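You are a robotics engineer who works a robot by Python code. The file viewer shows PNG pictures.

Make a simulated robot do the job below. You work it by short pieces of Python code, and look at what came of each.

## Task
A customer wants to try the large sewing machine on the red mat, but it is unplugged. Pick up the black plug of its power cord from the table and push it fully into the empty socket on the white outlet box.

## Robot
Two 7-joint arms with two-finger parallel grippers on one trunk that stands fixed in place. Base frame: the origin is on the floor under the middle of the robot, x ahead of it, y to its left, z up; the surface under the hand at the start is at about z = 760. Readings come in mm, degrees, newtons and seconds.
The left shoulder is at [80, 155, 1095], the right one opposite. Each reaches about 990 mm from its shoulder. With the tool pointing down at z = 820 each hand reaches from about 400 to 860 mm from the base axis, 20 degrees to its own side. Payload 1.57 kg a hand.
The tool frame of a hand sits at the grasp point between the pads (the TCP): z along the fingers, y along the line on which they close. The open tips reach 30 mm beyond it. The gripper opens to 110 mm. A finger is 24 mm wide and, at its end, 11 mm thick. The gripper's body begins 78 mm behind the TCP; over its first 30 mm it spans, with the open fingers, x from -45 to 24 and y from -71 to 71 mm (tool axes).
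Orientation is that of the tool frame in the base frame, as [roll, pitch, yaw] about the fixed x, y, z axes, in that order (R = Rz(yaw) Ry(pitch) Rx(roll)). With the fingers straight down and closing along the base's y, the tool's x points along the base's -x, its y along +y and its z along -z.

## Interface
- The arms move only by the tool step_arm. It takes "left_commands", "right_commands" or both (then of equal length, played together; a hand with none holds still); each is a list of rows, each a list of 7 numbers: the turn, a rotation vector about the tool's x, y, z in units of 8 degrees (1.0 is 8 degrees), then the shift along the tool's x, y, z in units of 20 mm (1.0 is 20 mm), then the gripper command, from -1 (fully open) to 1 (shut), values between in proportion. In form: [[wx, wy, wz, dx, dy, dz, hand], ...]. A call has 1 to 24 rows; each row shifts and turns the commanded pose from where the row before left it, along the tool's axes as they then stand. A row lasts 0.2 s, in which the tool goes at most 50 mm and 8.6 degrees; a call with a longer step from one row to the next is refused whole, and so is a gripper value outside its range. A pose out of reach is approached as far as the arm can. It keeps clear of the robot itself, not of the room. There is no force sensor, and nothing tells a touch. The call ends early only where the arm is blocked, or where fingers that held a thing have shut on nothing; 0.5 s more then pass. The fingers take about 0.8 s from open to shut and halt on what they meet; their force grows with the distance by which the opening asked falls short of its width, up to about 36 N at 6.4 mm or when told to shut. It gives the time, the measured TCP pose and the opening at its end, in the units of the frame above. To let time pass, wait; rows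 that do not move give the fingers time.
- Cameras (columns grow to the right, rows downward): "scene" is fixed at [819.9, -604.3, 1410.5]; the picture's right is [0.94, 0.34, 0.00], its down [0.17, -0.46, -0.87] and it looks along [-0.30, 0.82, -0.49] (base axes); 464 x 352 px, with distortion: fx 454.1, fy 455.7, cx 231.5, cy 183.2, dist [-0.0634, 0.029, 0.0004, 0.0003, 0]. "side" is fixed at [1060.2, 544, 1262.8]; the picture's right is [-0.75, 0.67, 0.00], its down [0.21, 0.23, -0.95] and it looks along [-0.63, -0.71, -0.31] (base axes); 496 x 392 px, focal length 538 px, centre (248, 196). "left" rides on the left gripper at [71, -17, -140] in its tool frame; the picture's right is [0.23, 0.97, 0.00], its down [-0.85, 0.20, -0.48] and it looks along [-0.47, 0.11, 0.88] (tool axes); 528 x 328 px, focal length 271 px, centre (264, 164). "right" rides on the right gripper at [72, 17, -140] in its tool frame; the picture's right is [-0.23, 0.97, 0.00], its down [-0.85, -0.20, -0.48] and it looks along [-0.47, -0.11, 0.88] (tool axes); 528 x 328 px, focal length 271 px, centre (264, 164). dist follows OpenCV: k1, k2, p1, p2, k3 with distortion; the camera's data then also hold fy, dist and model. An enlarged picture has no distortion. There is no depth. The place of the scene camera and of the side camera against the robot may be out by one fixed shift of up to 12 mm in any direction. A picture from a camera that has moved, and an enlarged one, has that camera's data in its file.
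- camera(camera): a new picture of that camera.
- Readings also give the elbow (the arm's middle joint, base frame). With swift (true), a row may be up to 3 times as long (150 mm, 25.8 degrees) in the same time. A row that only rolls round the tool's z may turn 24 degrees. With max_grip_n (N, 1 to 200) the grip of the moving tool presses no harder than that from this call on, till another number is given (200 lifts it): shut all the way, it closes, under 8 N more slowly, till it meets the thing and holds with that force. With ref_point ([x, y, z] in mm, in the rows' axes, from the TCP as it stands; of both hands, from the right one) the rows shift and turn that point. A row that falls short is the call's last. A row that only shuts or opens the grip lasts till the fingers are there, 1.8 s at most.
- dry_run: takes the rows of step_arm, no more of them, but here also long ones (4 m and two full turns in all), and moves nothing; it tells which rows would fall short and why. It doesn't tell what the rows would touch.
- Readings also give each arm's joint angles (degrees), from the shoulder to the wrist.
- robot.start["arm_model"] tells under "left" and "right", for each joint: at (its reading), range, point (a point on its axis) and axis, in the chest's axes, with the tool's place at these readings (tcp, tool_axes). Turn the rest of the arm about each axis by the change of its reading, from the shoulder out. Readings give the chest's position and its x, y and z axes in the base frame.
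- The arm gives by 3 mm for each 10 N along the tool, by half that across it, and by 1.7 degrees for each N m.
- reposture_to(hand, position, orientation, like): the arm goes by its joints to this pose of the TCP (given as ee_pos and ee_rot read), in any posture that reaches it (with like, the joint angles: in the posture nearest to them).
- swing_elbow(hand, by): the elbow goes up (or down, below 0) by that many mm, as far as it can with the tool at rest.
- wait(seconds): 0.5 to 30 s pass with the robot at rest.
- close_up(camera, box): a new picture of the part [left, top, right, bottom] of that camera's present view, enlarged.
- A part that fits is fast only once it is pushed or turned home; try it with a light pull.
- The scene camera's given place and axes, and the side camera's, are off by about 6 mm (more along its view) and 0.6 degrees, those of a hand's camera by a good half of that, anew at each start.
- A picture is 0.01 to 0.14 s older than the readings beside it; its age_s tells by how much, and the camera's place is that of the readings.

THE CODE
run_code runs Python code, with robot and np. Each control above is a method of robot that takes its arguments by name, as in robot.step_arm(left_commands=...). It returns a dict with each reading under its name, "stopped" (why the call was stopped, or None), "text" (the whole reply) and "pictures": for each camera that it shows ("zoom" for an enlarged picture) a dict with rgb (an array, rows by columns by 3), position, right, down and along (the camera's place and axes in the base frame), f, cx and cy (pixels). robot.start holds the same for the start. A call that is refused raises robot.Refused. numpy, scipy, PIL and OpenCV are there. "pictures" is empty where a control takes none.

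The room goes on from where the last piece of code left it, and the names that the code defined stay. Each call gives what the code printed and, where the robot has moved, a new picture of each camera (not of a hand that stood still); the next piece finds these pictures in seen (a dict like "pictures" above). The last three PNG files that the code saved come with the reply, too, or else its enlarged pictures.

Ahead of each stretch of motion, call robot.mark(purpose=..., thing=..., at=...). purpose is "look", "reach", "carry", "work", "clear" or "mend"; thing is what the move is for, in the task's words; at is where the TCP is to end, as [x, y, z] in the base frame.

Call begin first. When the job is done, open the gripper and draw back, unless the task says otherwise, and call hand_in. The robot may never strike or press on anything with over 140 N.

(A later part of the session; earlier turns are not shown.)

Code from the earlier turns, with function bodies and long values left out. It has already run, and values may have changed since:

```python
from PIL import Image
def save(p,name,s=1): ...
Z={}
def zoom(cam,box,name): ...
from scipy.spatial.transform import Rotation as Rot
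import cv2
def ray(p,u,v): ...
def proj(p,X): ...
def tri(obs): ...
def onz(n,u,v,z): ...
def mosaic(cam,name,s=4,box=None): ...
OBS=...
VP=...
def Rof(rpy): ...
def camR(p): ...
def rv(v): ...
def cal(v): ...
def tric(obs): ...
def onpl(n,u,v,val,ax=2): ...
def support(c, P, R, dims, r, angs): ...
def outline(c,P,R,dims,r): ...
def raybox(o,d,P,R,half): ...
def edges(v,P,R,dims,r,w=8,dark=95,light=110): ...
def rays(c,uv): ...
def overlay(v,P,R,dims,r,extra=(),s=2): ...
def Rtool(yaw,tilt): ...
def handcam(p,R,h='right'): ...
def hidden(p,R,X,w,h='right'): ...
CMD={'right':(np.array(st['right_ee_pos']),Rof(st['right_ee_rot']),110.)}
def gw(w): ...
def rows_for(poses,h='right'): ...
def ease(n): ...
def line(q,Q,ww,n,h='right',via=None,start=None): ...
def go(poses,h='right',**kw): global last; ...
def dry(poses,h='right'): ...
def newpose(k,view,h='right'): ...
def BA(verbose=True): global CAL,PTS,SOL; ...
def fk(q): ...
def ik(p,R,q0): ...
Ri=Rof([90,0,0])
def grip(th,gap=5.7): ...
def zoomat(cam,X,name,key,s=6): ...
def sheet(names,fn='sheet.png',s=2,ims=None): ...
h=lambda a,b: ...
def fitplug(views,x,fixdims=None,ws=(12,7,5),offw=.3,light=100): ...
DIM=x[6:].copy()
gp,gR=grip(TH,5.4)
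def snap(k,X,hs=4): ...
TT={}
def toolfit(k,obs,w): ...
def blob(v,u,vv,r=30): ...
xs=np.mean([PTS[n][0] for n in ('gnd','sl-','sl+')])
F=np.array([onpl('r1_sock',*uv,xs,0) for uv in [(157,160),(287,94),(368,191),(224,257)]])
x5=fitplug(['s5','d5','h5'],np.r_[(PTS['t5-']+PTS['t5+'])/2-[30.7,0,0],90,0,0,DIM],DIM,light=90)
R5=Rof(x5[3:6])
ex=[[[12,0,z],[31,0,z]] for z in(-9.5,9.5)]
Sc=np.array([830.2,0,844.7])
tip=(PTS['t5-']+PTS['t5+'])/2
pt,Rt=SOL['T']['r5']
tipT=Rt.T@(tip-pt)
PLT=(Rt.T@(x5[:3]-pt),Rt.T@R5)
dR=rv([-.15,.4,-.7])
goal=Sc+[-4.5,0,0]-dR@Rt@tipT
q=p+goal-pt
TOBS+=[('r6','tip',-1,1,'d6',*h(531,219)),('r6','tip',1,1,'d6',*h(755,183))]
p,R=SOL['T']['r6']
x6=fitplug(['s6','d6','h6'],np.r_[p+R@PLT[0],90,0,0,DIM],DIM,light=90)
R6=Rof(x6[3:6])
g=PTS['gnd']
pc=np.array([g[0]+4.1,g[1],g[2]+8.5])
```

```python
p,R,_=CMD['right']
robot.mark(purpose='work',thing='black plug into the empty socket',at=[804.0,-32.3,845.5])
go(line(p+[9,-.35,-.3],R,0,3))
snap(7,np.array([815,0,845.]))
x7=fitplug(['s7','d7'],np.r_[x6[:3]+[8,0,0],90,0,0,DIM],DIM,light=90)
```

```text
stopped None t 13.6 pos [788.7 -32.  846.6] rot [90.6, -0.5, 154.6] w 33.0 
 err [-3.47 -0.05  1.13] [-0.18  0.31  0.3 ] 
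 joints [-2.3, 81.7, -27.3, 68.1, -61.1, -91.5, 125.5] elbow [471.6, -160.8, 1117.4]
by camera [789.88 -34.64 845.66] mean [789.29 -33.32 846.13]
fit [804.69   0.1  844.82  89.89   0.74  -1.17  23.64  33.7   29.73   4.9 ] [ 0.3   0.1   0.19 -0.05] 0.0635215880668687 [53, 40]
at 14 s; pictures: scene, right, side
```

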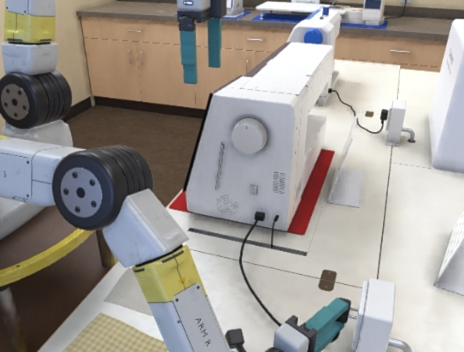

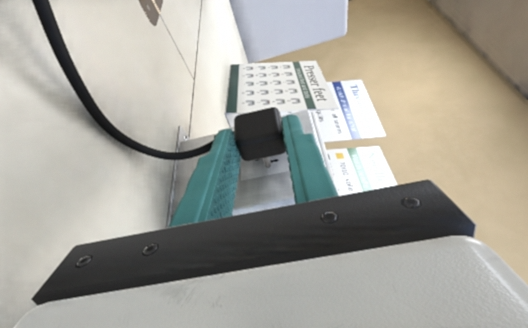

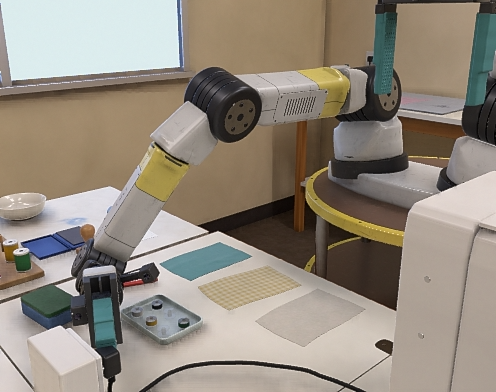

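View /workdir/runs/start0/sheet.png

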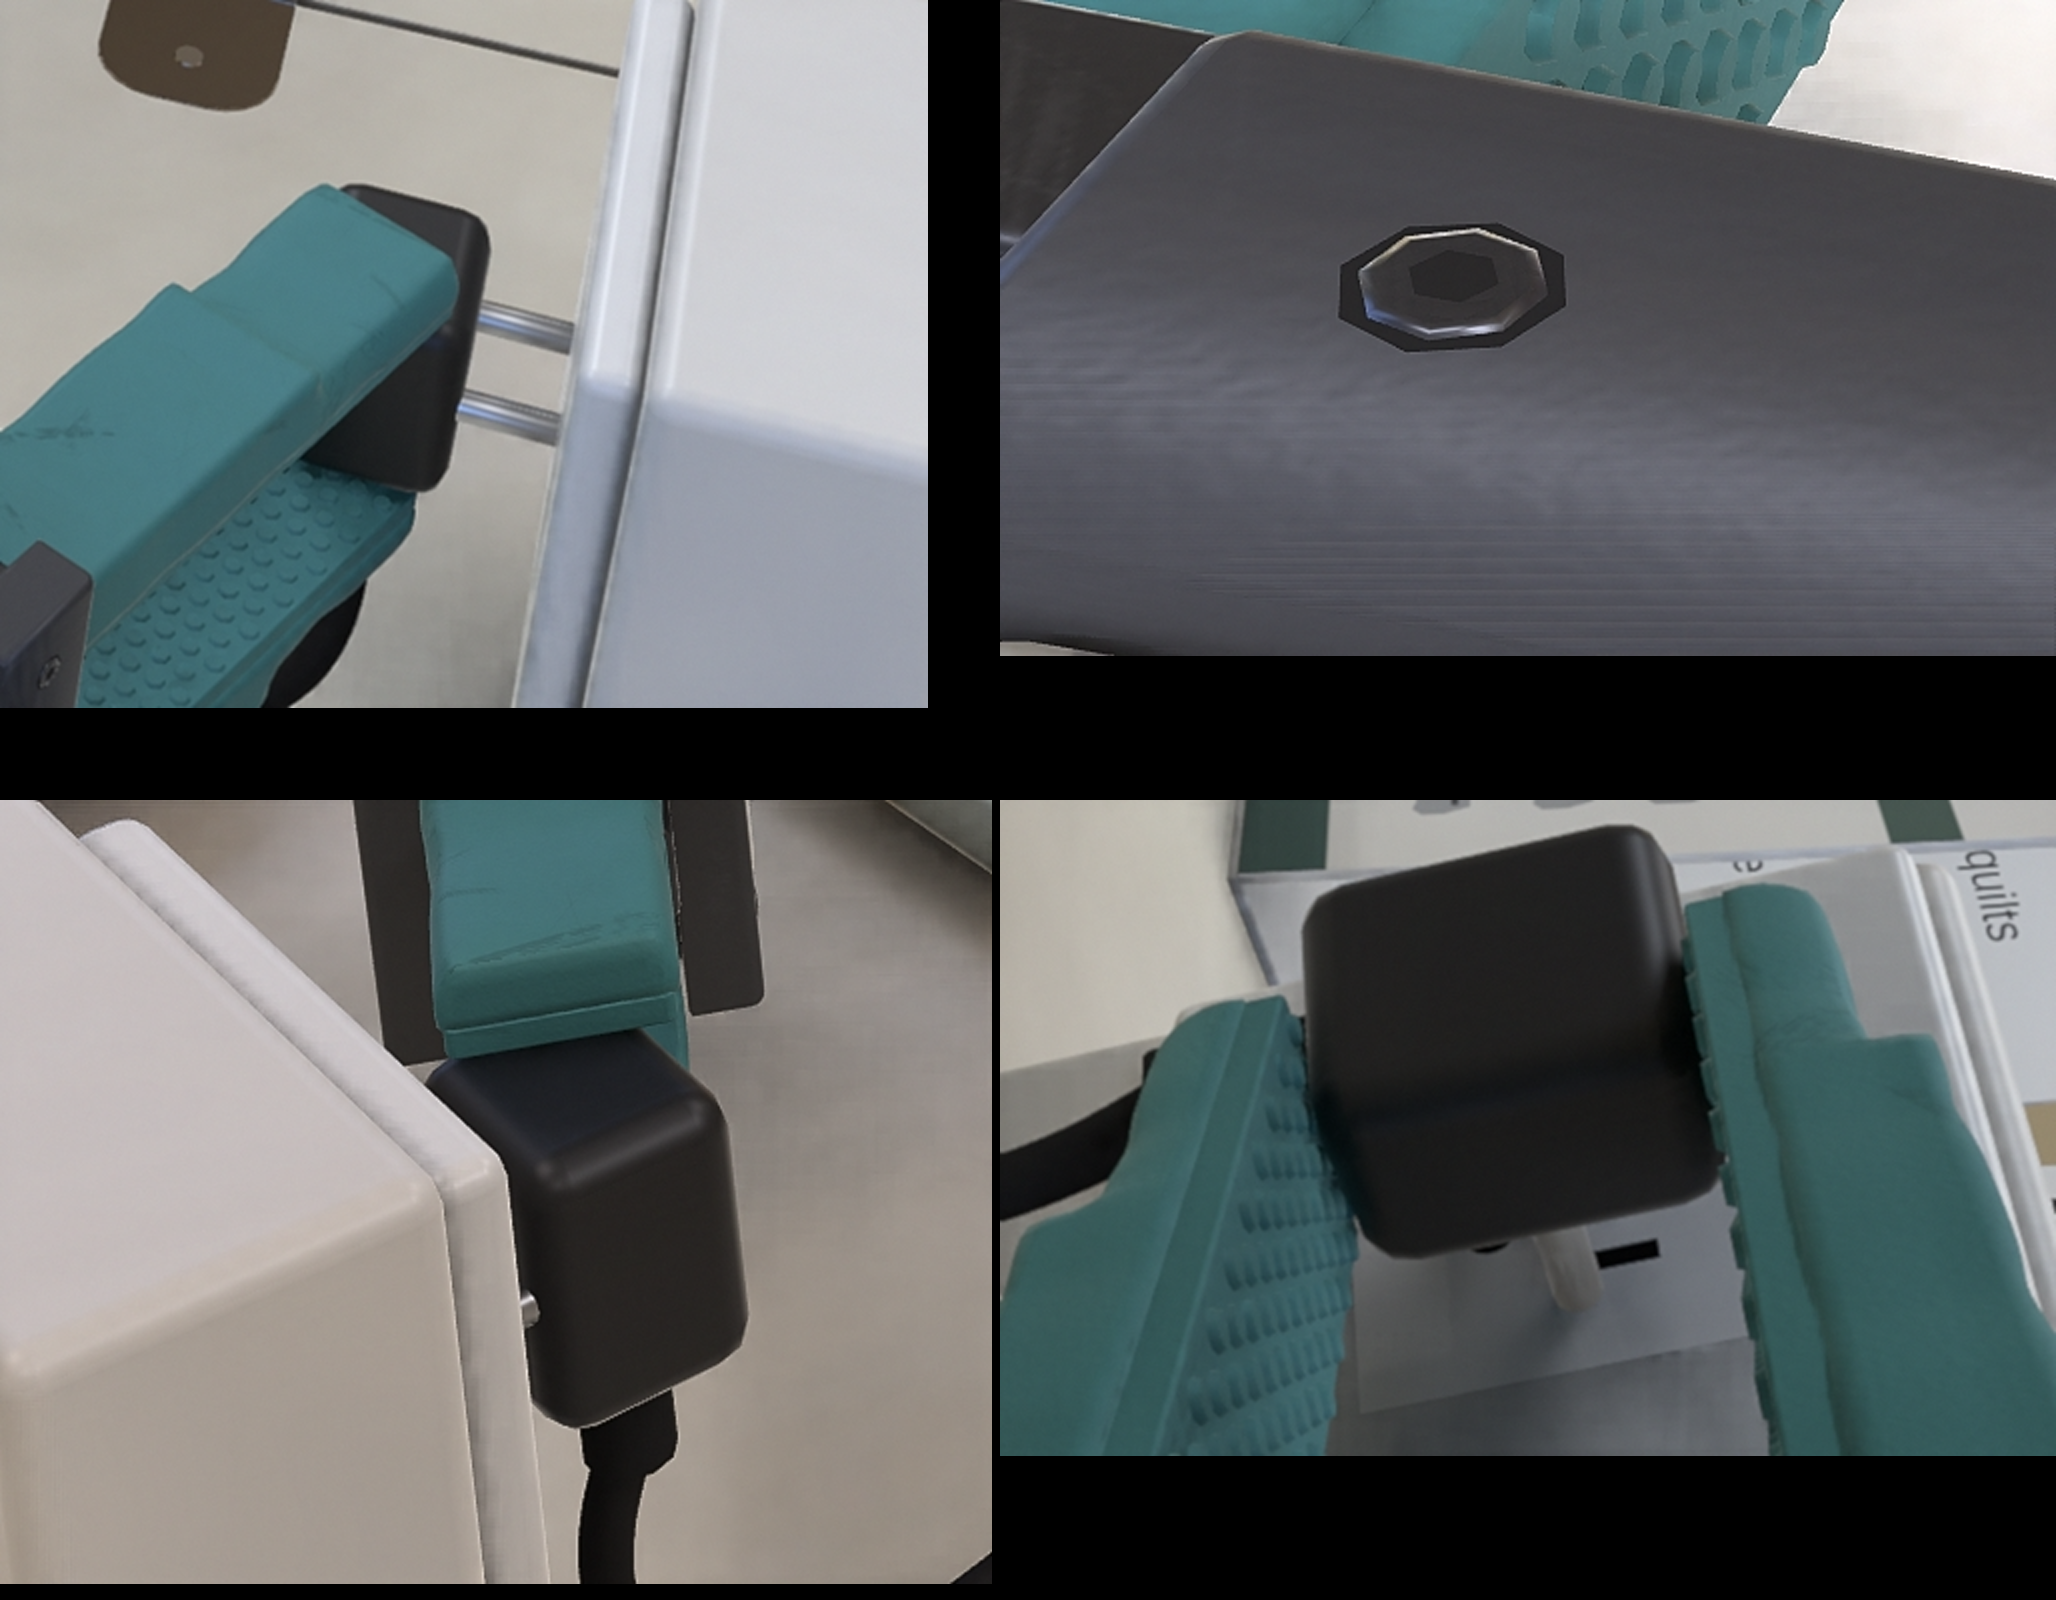

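```python
p,R,_=CMD['right']
go(line(p+[17,0,0],R,0,5))
snap(8,np.array([815,0,845.]))
x8=fitplug(['s8','d8'],np.r_[817.5,0,844.8,90,0,0,DIM],DIM,light=90)
```

```text
stopped None t 15.0 pos [798.2 -33.2 846.9] rot [90.2, -0.4, 155.7] w 33.0 
 err [-10.97  -1.25   1.43] [0.14 0.05 1.4 ] 
 joints [-1.8, 84.0, -28.3, 62.8, -60.6, -91.7, 128.4] elbow [472.9, -161.1, 1098.6]
by camera [800.44 -34.36 845.5 ] mean [799.32 -33.78 846.2 ]
fit [814.25  -0.31 844.54  89.89   1.     0.64  23.64  33.7   29.73   4.9 ] [ 0.57  0.27  0.38 -0.14] 0.04967902975446847 [53, 32]
at 15 s; pictures: scene, right, side
```

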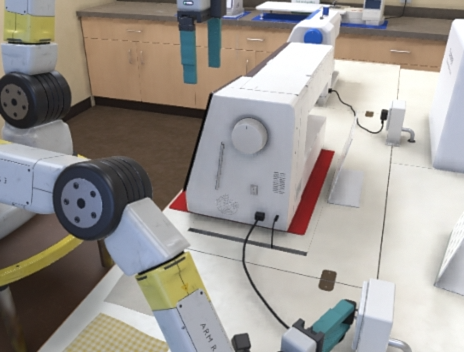

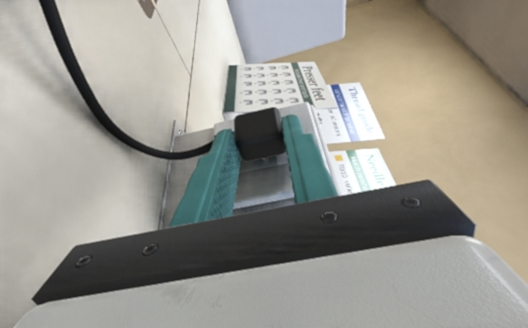

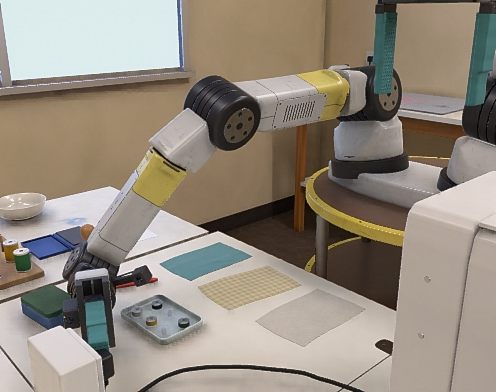

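View /workdir/runs/start0/sheet.png

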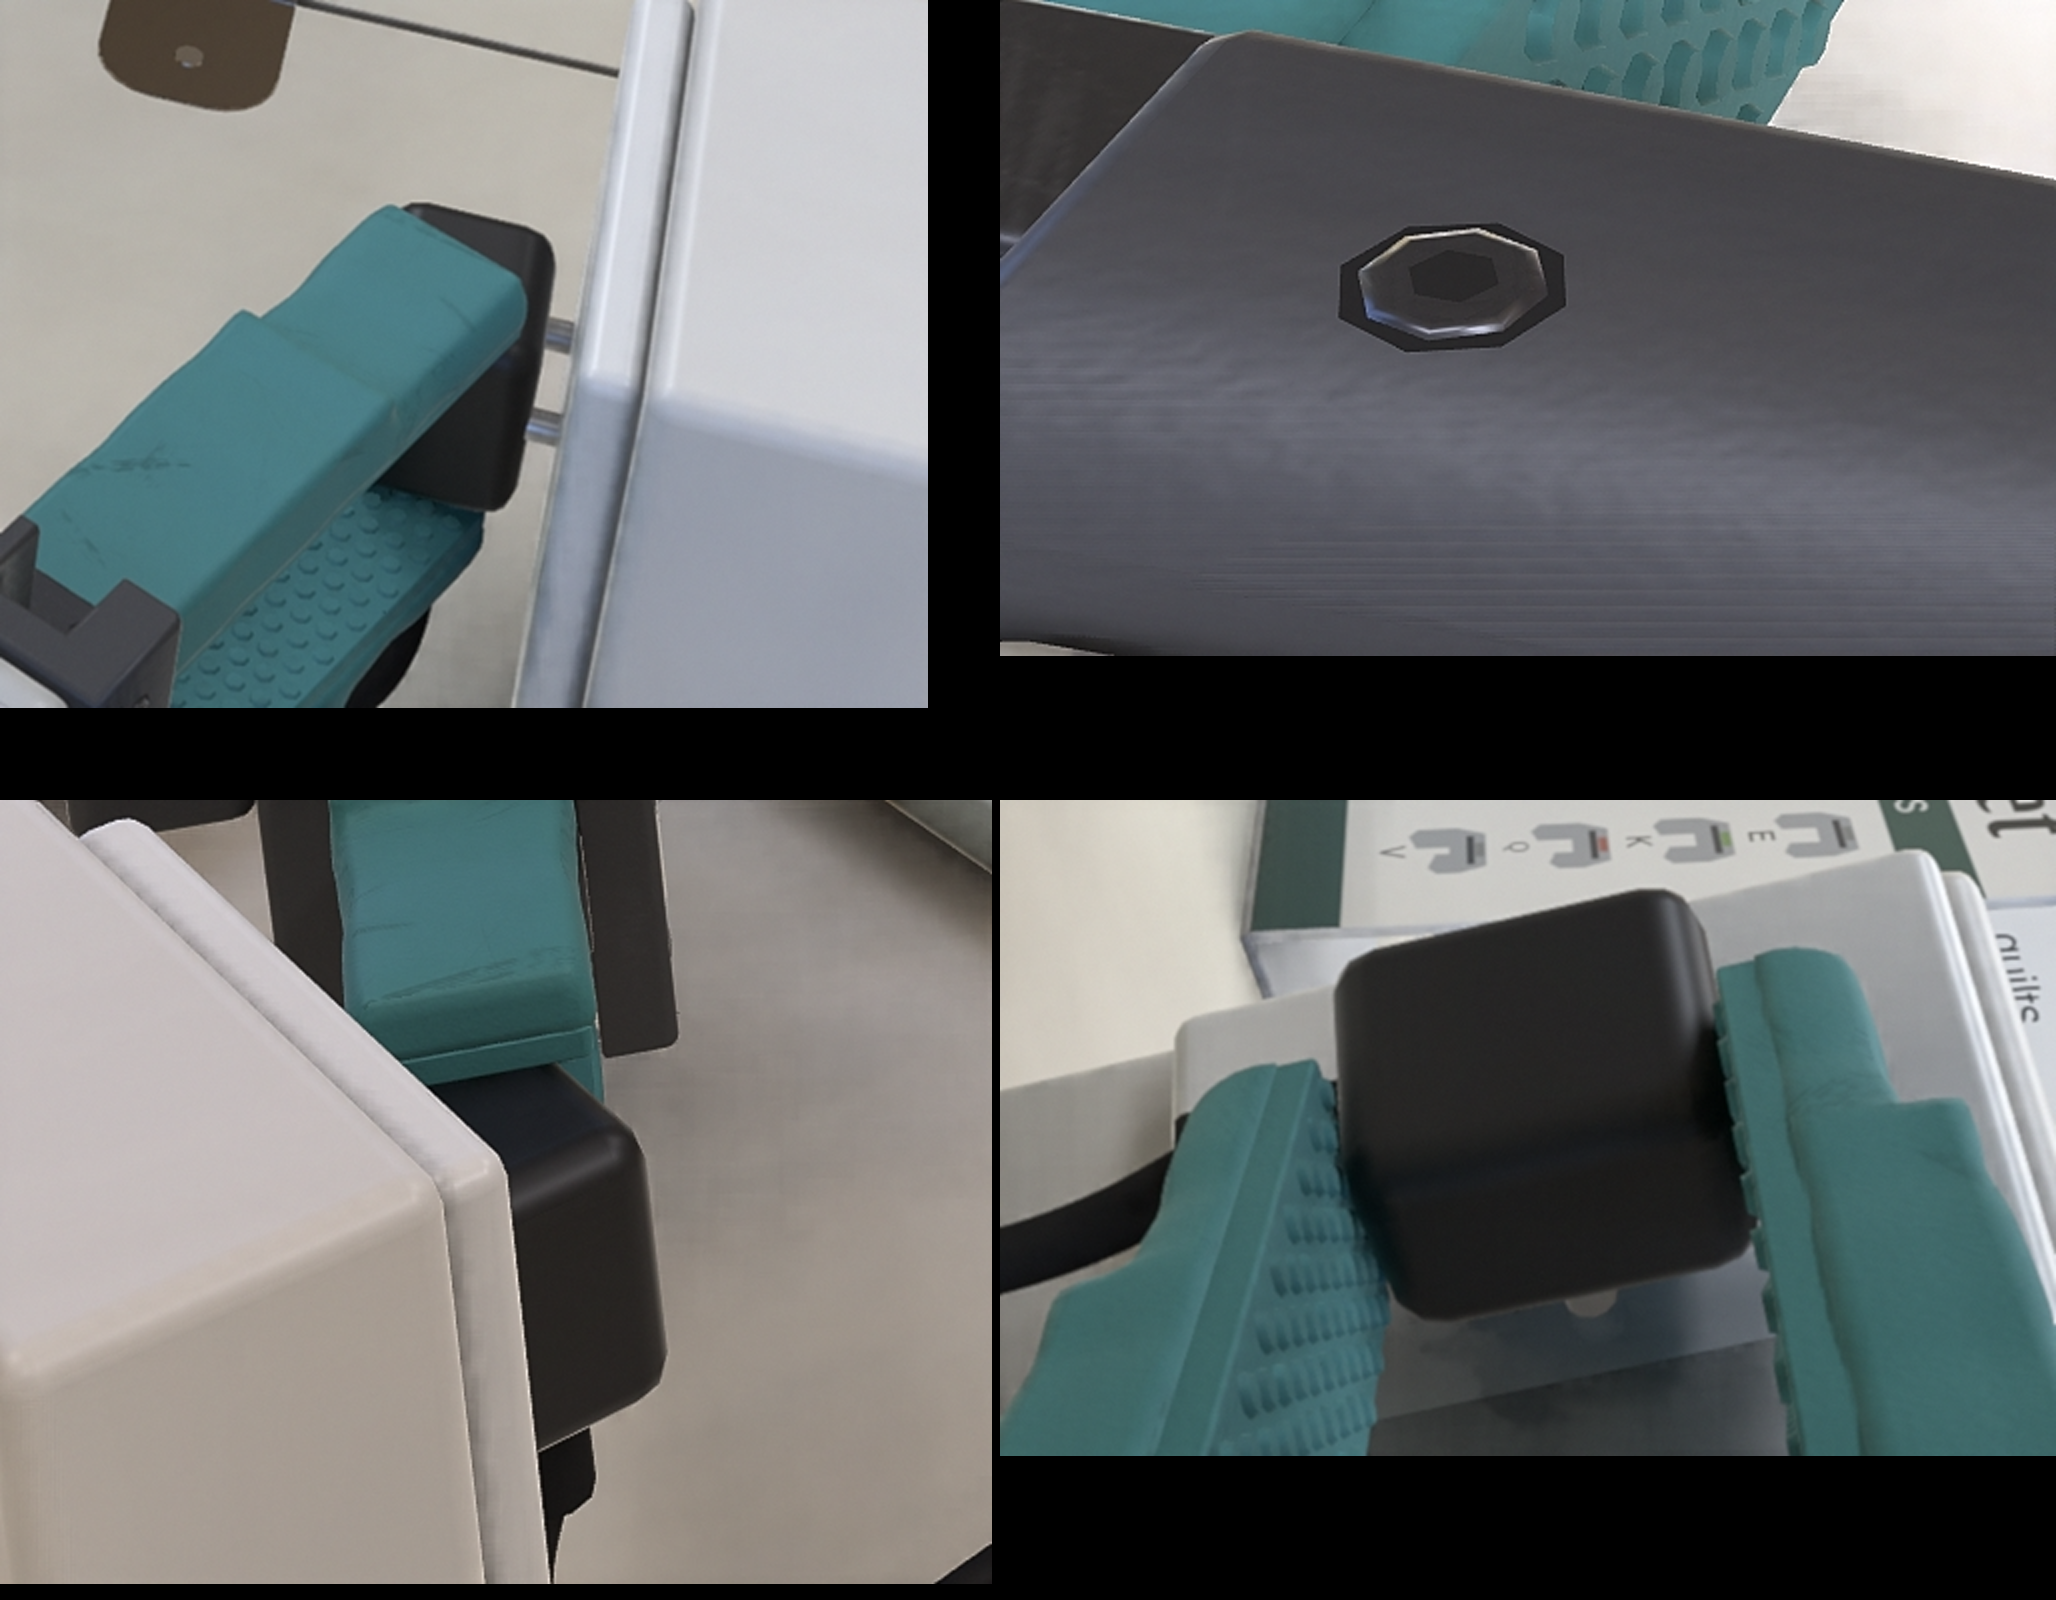

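```python
mosaic('side','D8',s=6,box=[10,225,170,392]);VP['D8']='side'
_,_,P,A=fk(np.array(last['right_joint angles']));print(fk(np.array(last['right_joint angles']))[0],P[5],A[5])
def warp_to(a,b):
    A_,B_=Z[a],Z[b];k=B_['f']/A_['f'];M=np.array([[k,0,B_['cx']-k*A_['cx']],[0,k,B_['cy']-k*A_['cy']]])
    return cv2.warpAffine(np.asarray(A_['rgb']).astype(np.uint8),M,B_['rgb'].shape[1::-1],flags=cv2.INTER_CUBIC)
for k in (5,7,8):
    p,R=TT[k];c=handcam(p,R);CAL[f'r{k}']=(c['position'],camR(c))
    P0,Q0=p+R@PLT[0],R@PLT[1];cc=cal(f'h{k}');E=edges(f'h{k}',P0,Q0,DIM[:3],DIM[3],5,light=70,dark=70)
    d=raybox(cc['position'],rays(cc,E),P0,Q0,DIM[:3]/2-DIM[3])-DIM[3];ctr=proj(cc,P0);e=E-ctr
    print(k,'top',np.median(d[e[:,1]<-70]),'bottom',np.median(d[e[:,1]>70]),'left',np.median(d[e[:,0]<-80]))
Image.fromarray(np.hstack([warp_to('D0','D8'),Z['D8']['rgb']])).save('a.png')
```

```text
[797.58 -32.66 847.13] [ 697.25 -253.99  847.55] [-0.72  0.32 -0.62]
5 top -0.0062566890374875506 bottom 0.05361368648551634 left -0.01876301783166312
7 top -0.004390831910674464 bottom 0.058186353696344284 left -0.009633179922406754
8 top -0.004984161994987968 bottom 0.015441027708934296 left 0.09234101340021805
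at 15 s; pictures: D8.png, a.png
```

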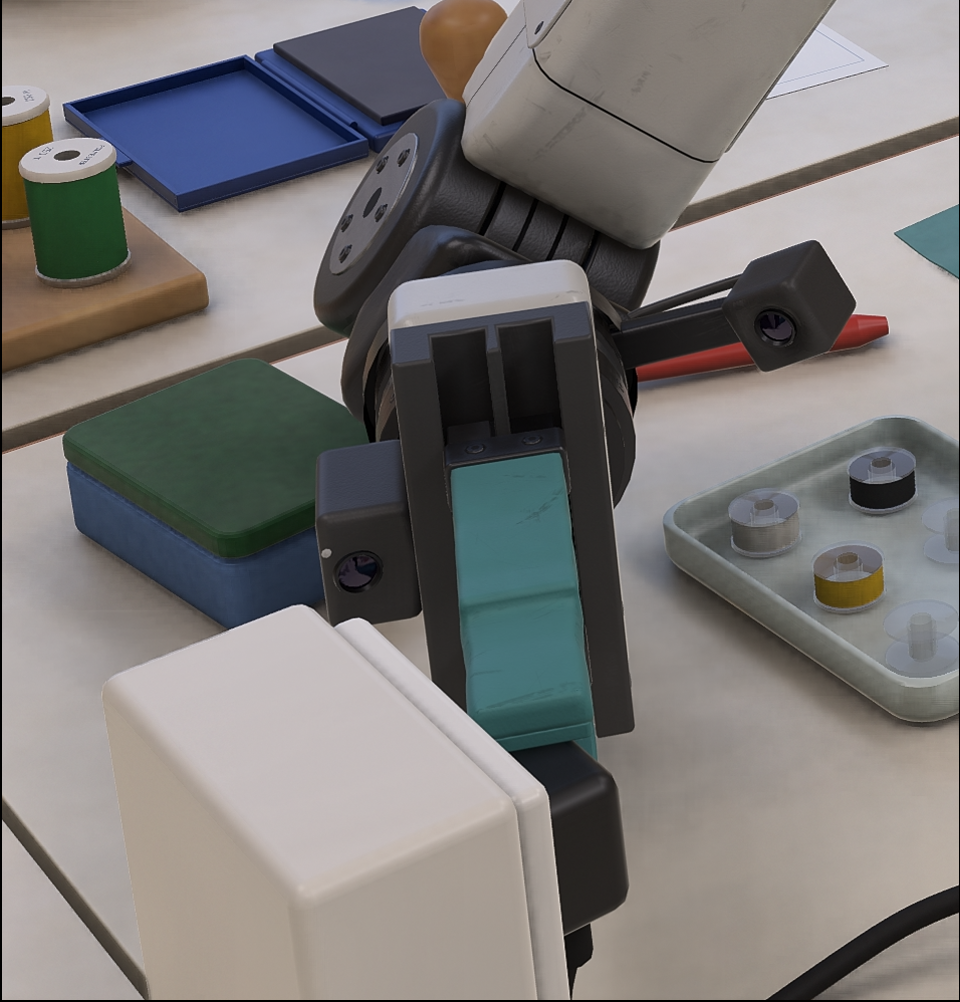

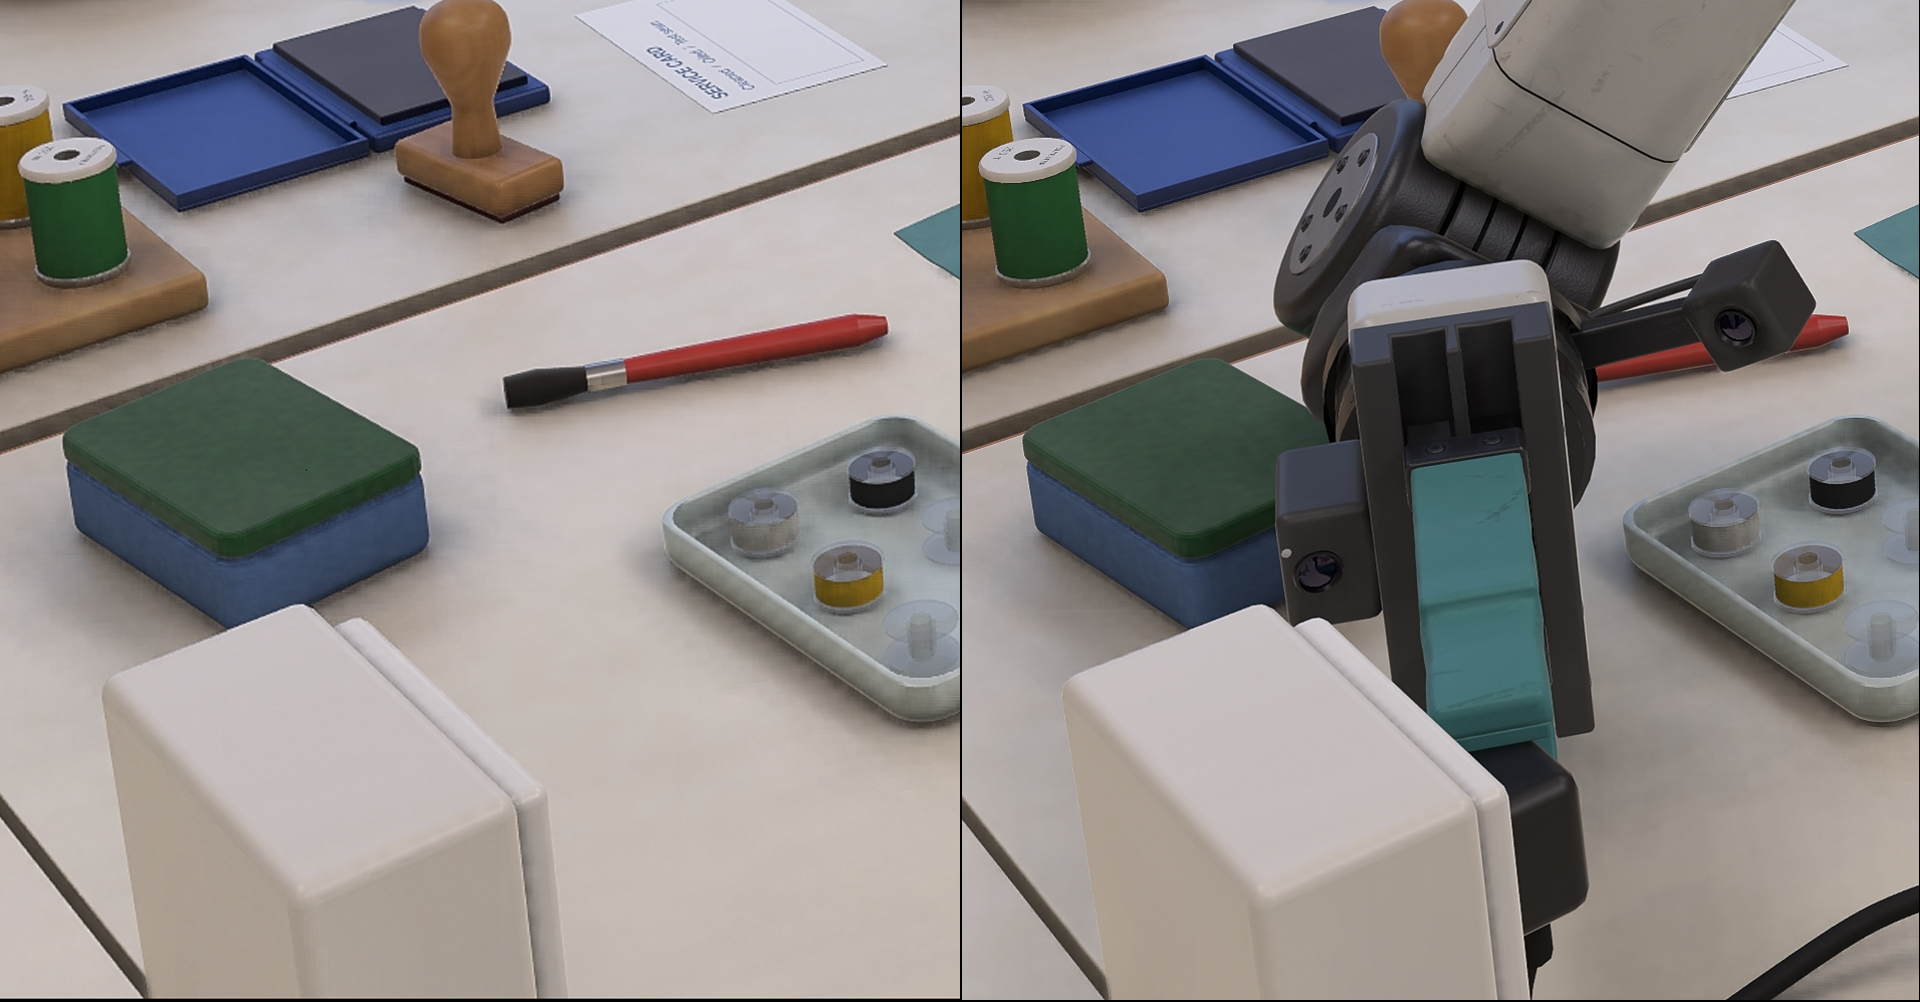

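View /workdir/runs/start0/a.png

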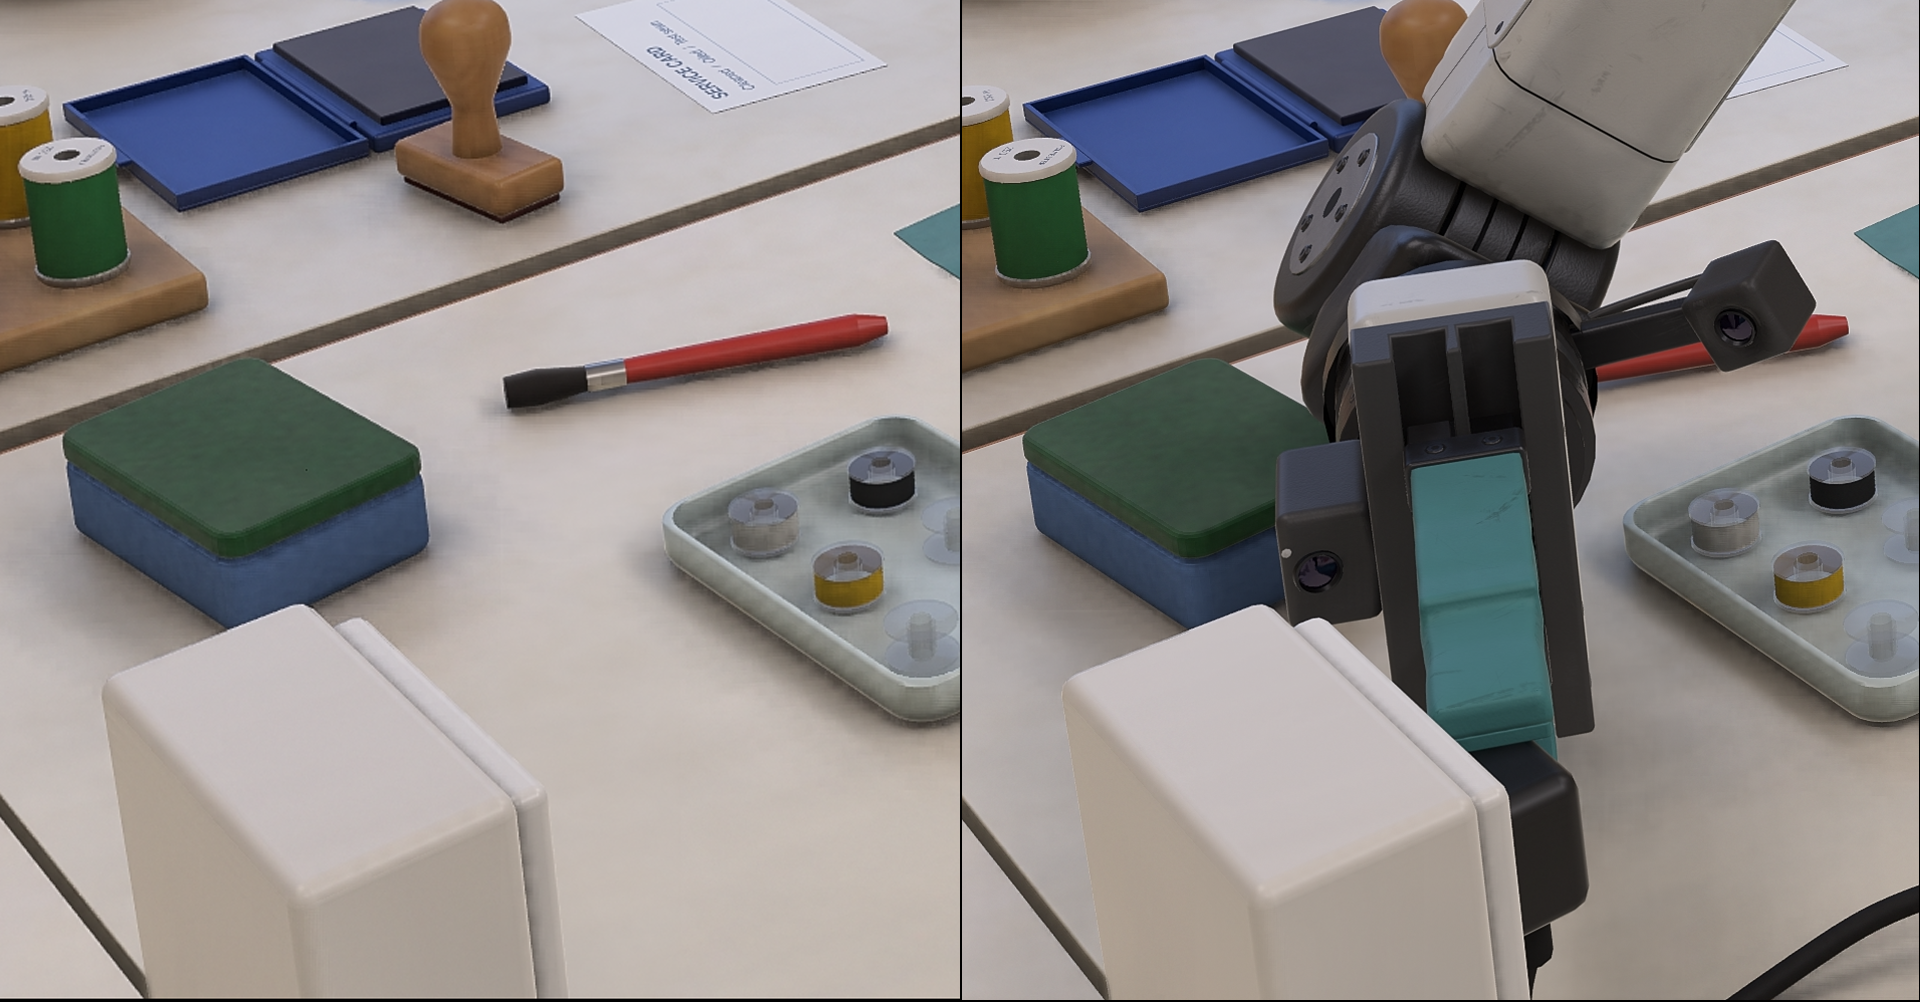

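```python
p,R,_=CMD['right'];dR=rv([0,-.2,-.6]);c=p+R@PLT[0]
go(line(c+[8,0,0]-dR@R@PLT[0],dR@R,0,4))
snap(9,np.array([815,0,845.]))
x9=fitplug(['s9','d9'],np.r_[817.5,0,844.8,90,0,0,DIM],DIM,light=90)
```

```text
stopped None t 15.9 pos [802.7 -32.9 844.8] rot [89.9, -0.2, 155.6] w 33.0 
 err [-14.13  -1.11  -0.62] [ 0.32 -0.06  1.9 ] 
 joints [-1.4, 84.8, -28.2, 60.8, -60.5, -91.2, 129.2] elbow [473.6, -167.1, 1092.2]
by camera [804.25 -34.47 843.5 ] mean [803.48 -33.69 844.15]
fit [818.4   -0.3  844.27  90.47   0.13   0.08  23.64  33.7   29.73   4.9 ] [ 0.53  0.28  0.39 -0.15] 0.043902934984814124 [51, 32]
at 16 s; pictures: scene, right, side
```

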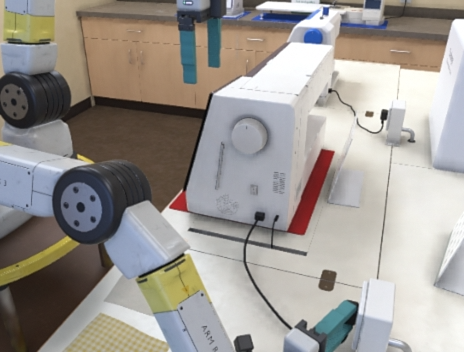

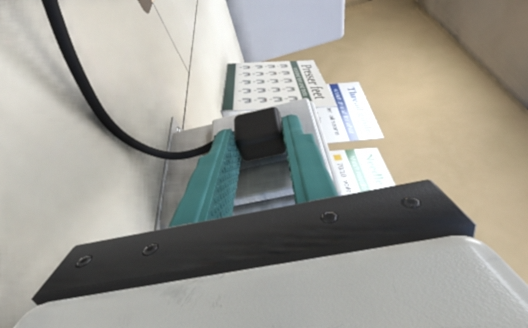

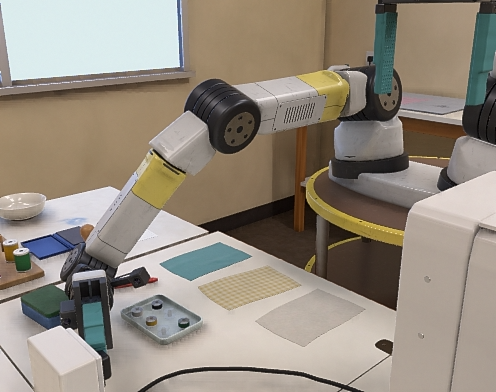

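View /workdir/runs/start0/sheet.png

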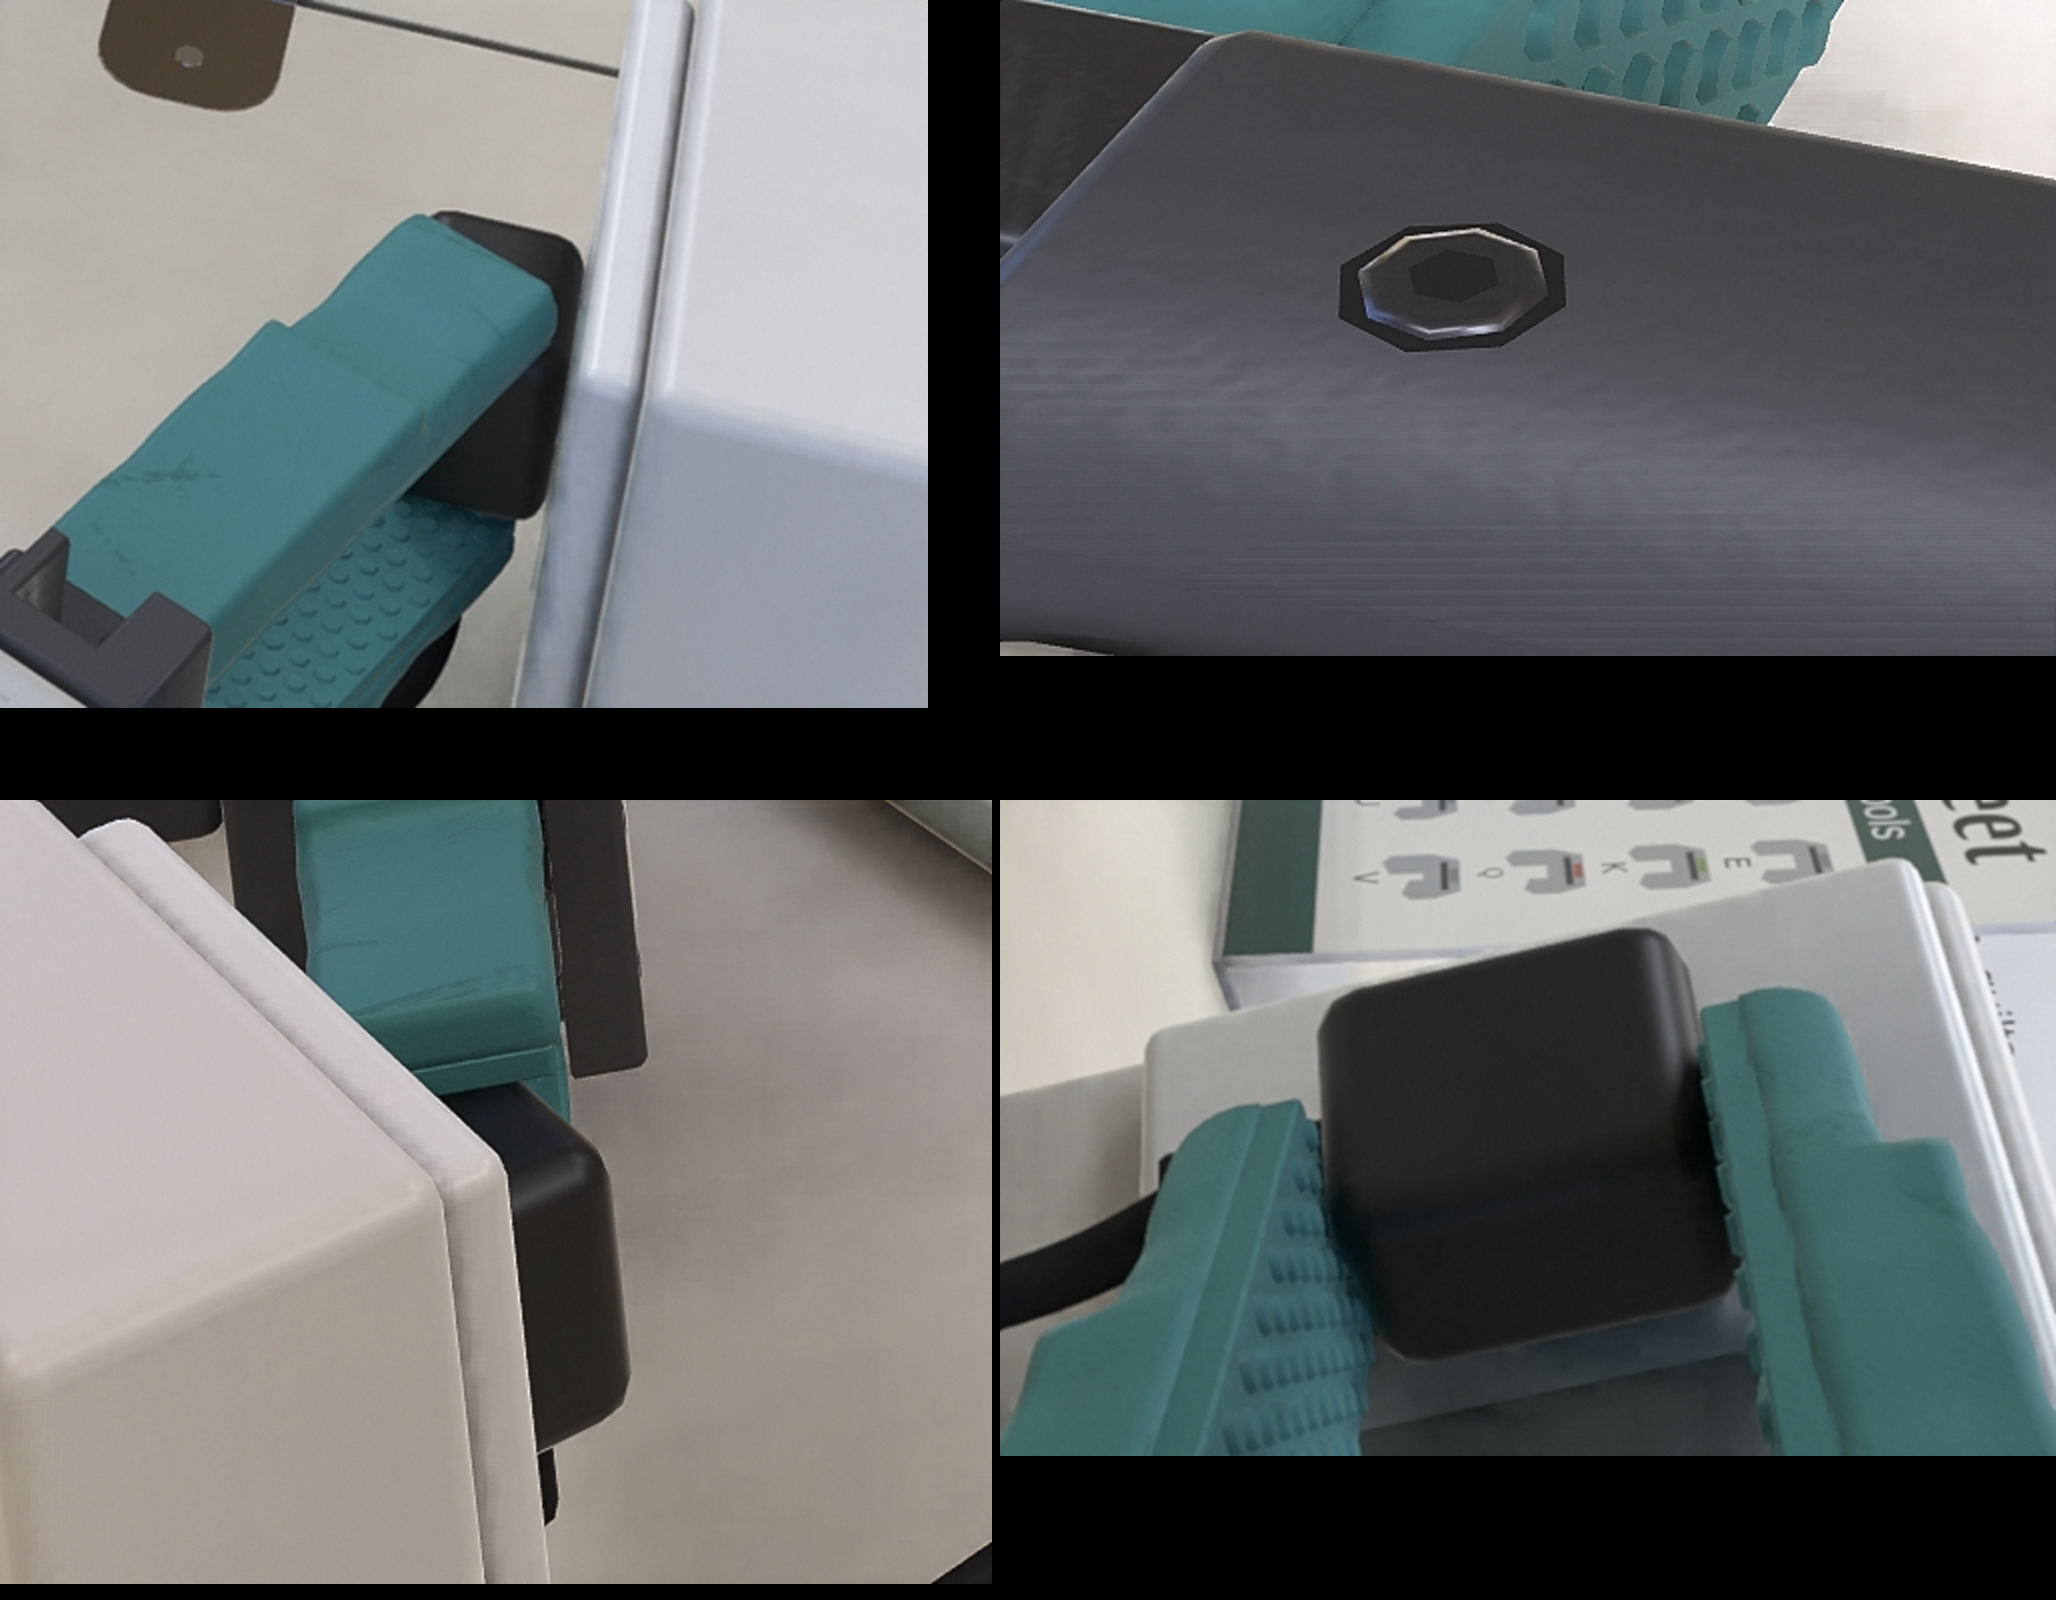

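```python
p,R,_=CMD['right']
r=robot.dry_run(right_commands=rows_for([(p-100*R[:,2]+[0,0,80],R,60)]));print(r)
r=robot.dry_run(right_commands=rows_for([(p+[d,0,0],R,0) for d in (60,100,140,200)]));print(r)
print(p)
```

```text
{'stopped': None, 'text': 'every row is in reach', 'every row is in reach': '', 'pictures': {}}
{'stopped': None, 'text': 'right hand would fall short: row 2, 3, 4 (row 2: the arm is stretched; short by 31.0 mm and 0.0 degrees; no clear posture reaches the last pose from here)', 'right hand would fall short': 'row 2, 3, 4 (row 2: the arm is stretched; short by 31.0 mm and 0.0 degrees; no clear posture reaches the last pose from here)', 'pictures': {}}
[816.83 -31.79 845.42]
at 16 s; pictures: scene, side
```

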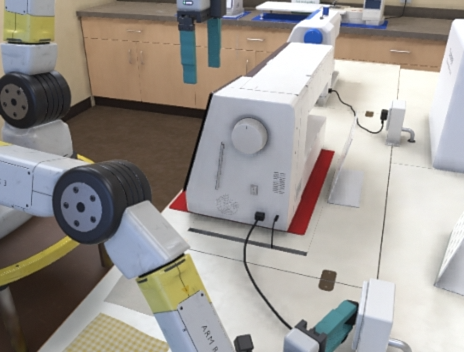

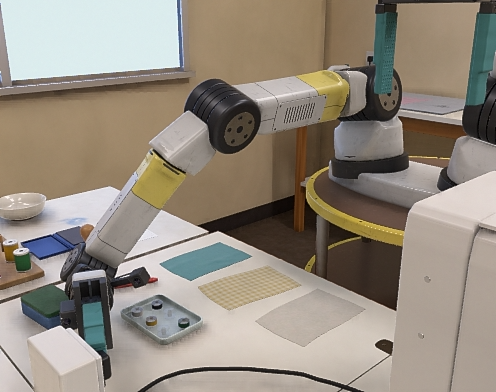

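```python
p,R,_=CMD['right'];dR=rv([0,0,1.5]);c=p+R@PLT[0]
robot.mark(purpose='work',thing='black plug (light test pull)',at=[802.5,-33.5,844.5])
go(line(c+[-13.5,0,0]-dR@R@PLT[0],dR@R,0,4))
snap(10,np.array([815,0,845.]))
x10=fitplug(['s10','d10'],np.r_[817.5,0,844.8,90,0,0,DIM],DIM,light=90)
```

```text
stopped None t 16.9 pos [802.5 -32.6 845. ] rot [90.2, -0.2, 155.1] w 33.0 
 err [-1.68 -0.41 -0.42] [ 0.05  0.07 -0.1 ] 
 joints [-1.8, 83.9, -28.1, 62.8, -60.3, -91.2, 128.2] elbow [472.5, -160.5, 1100.4]
by camera [805.29 -34.52 843.82] mean [803.89 -33.56 844.41]
fit [818.48  -0.1  844.29  90.2    0.03  -0.09  23.64  33.7   29.73   4.9 ] [ 0.76  0.34  0.45 -0.17] 0.047450656936304014 [49, 32]
at 17 s; pictures: scene, side
```

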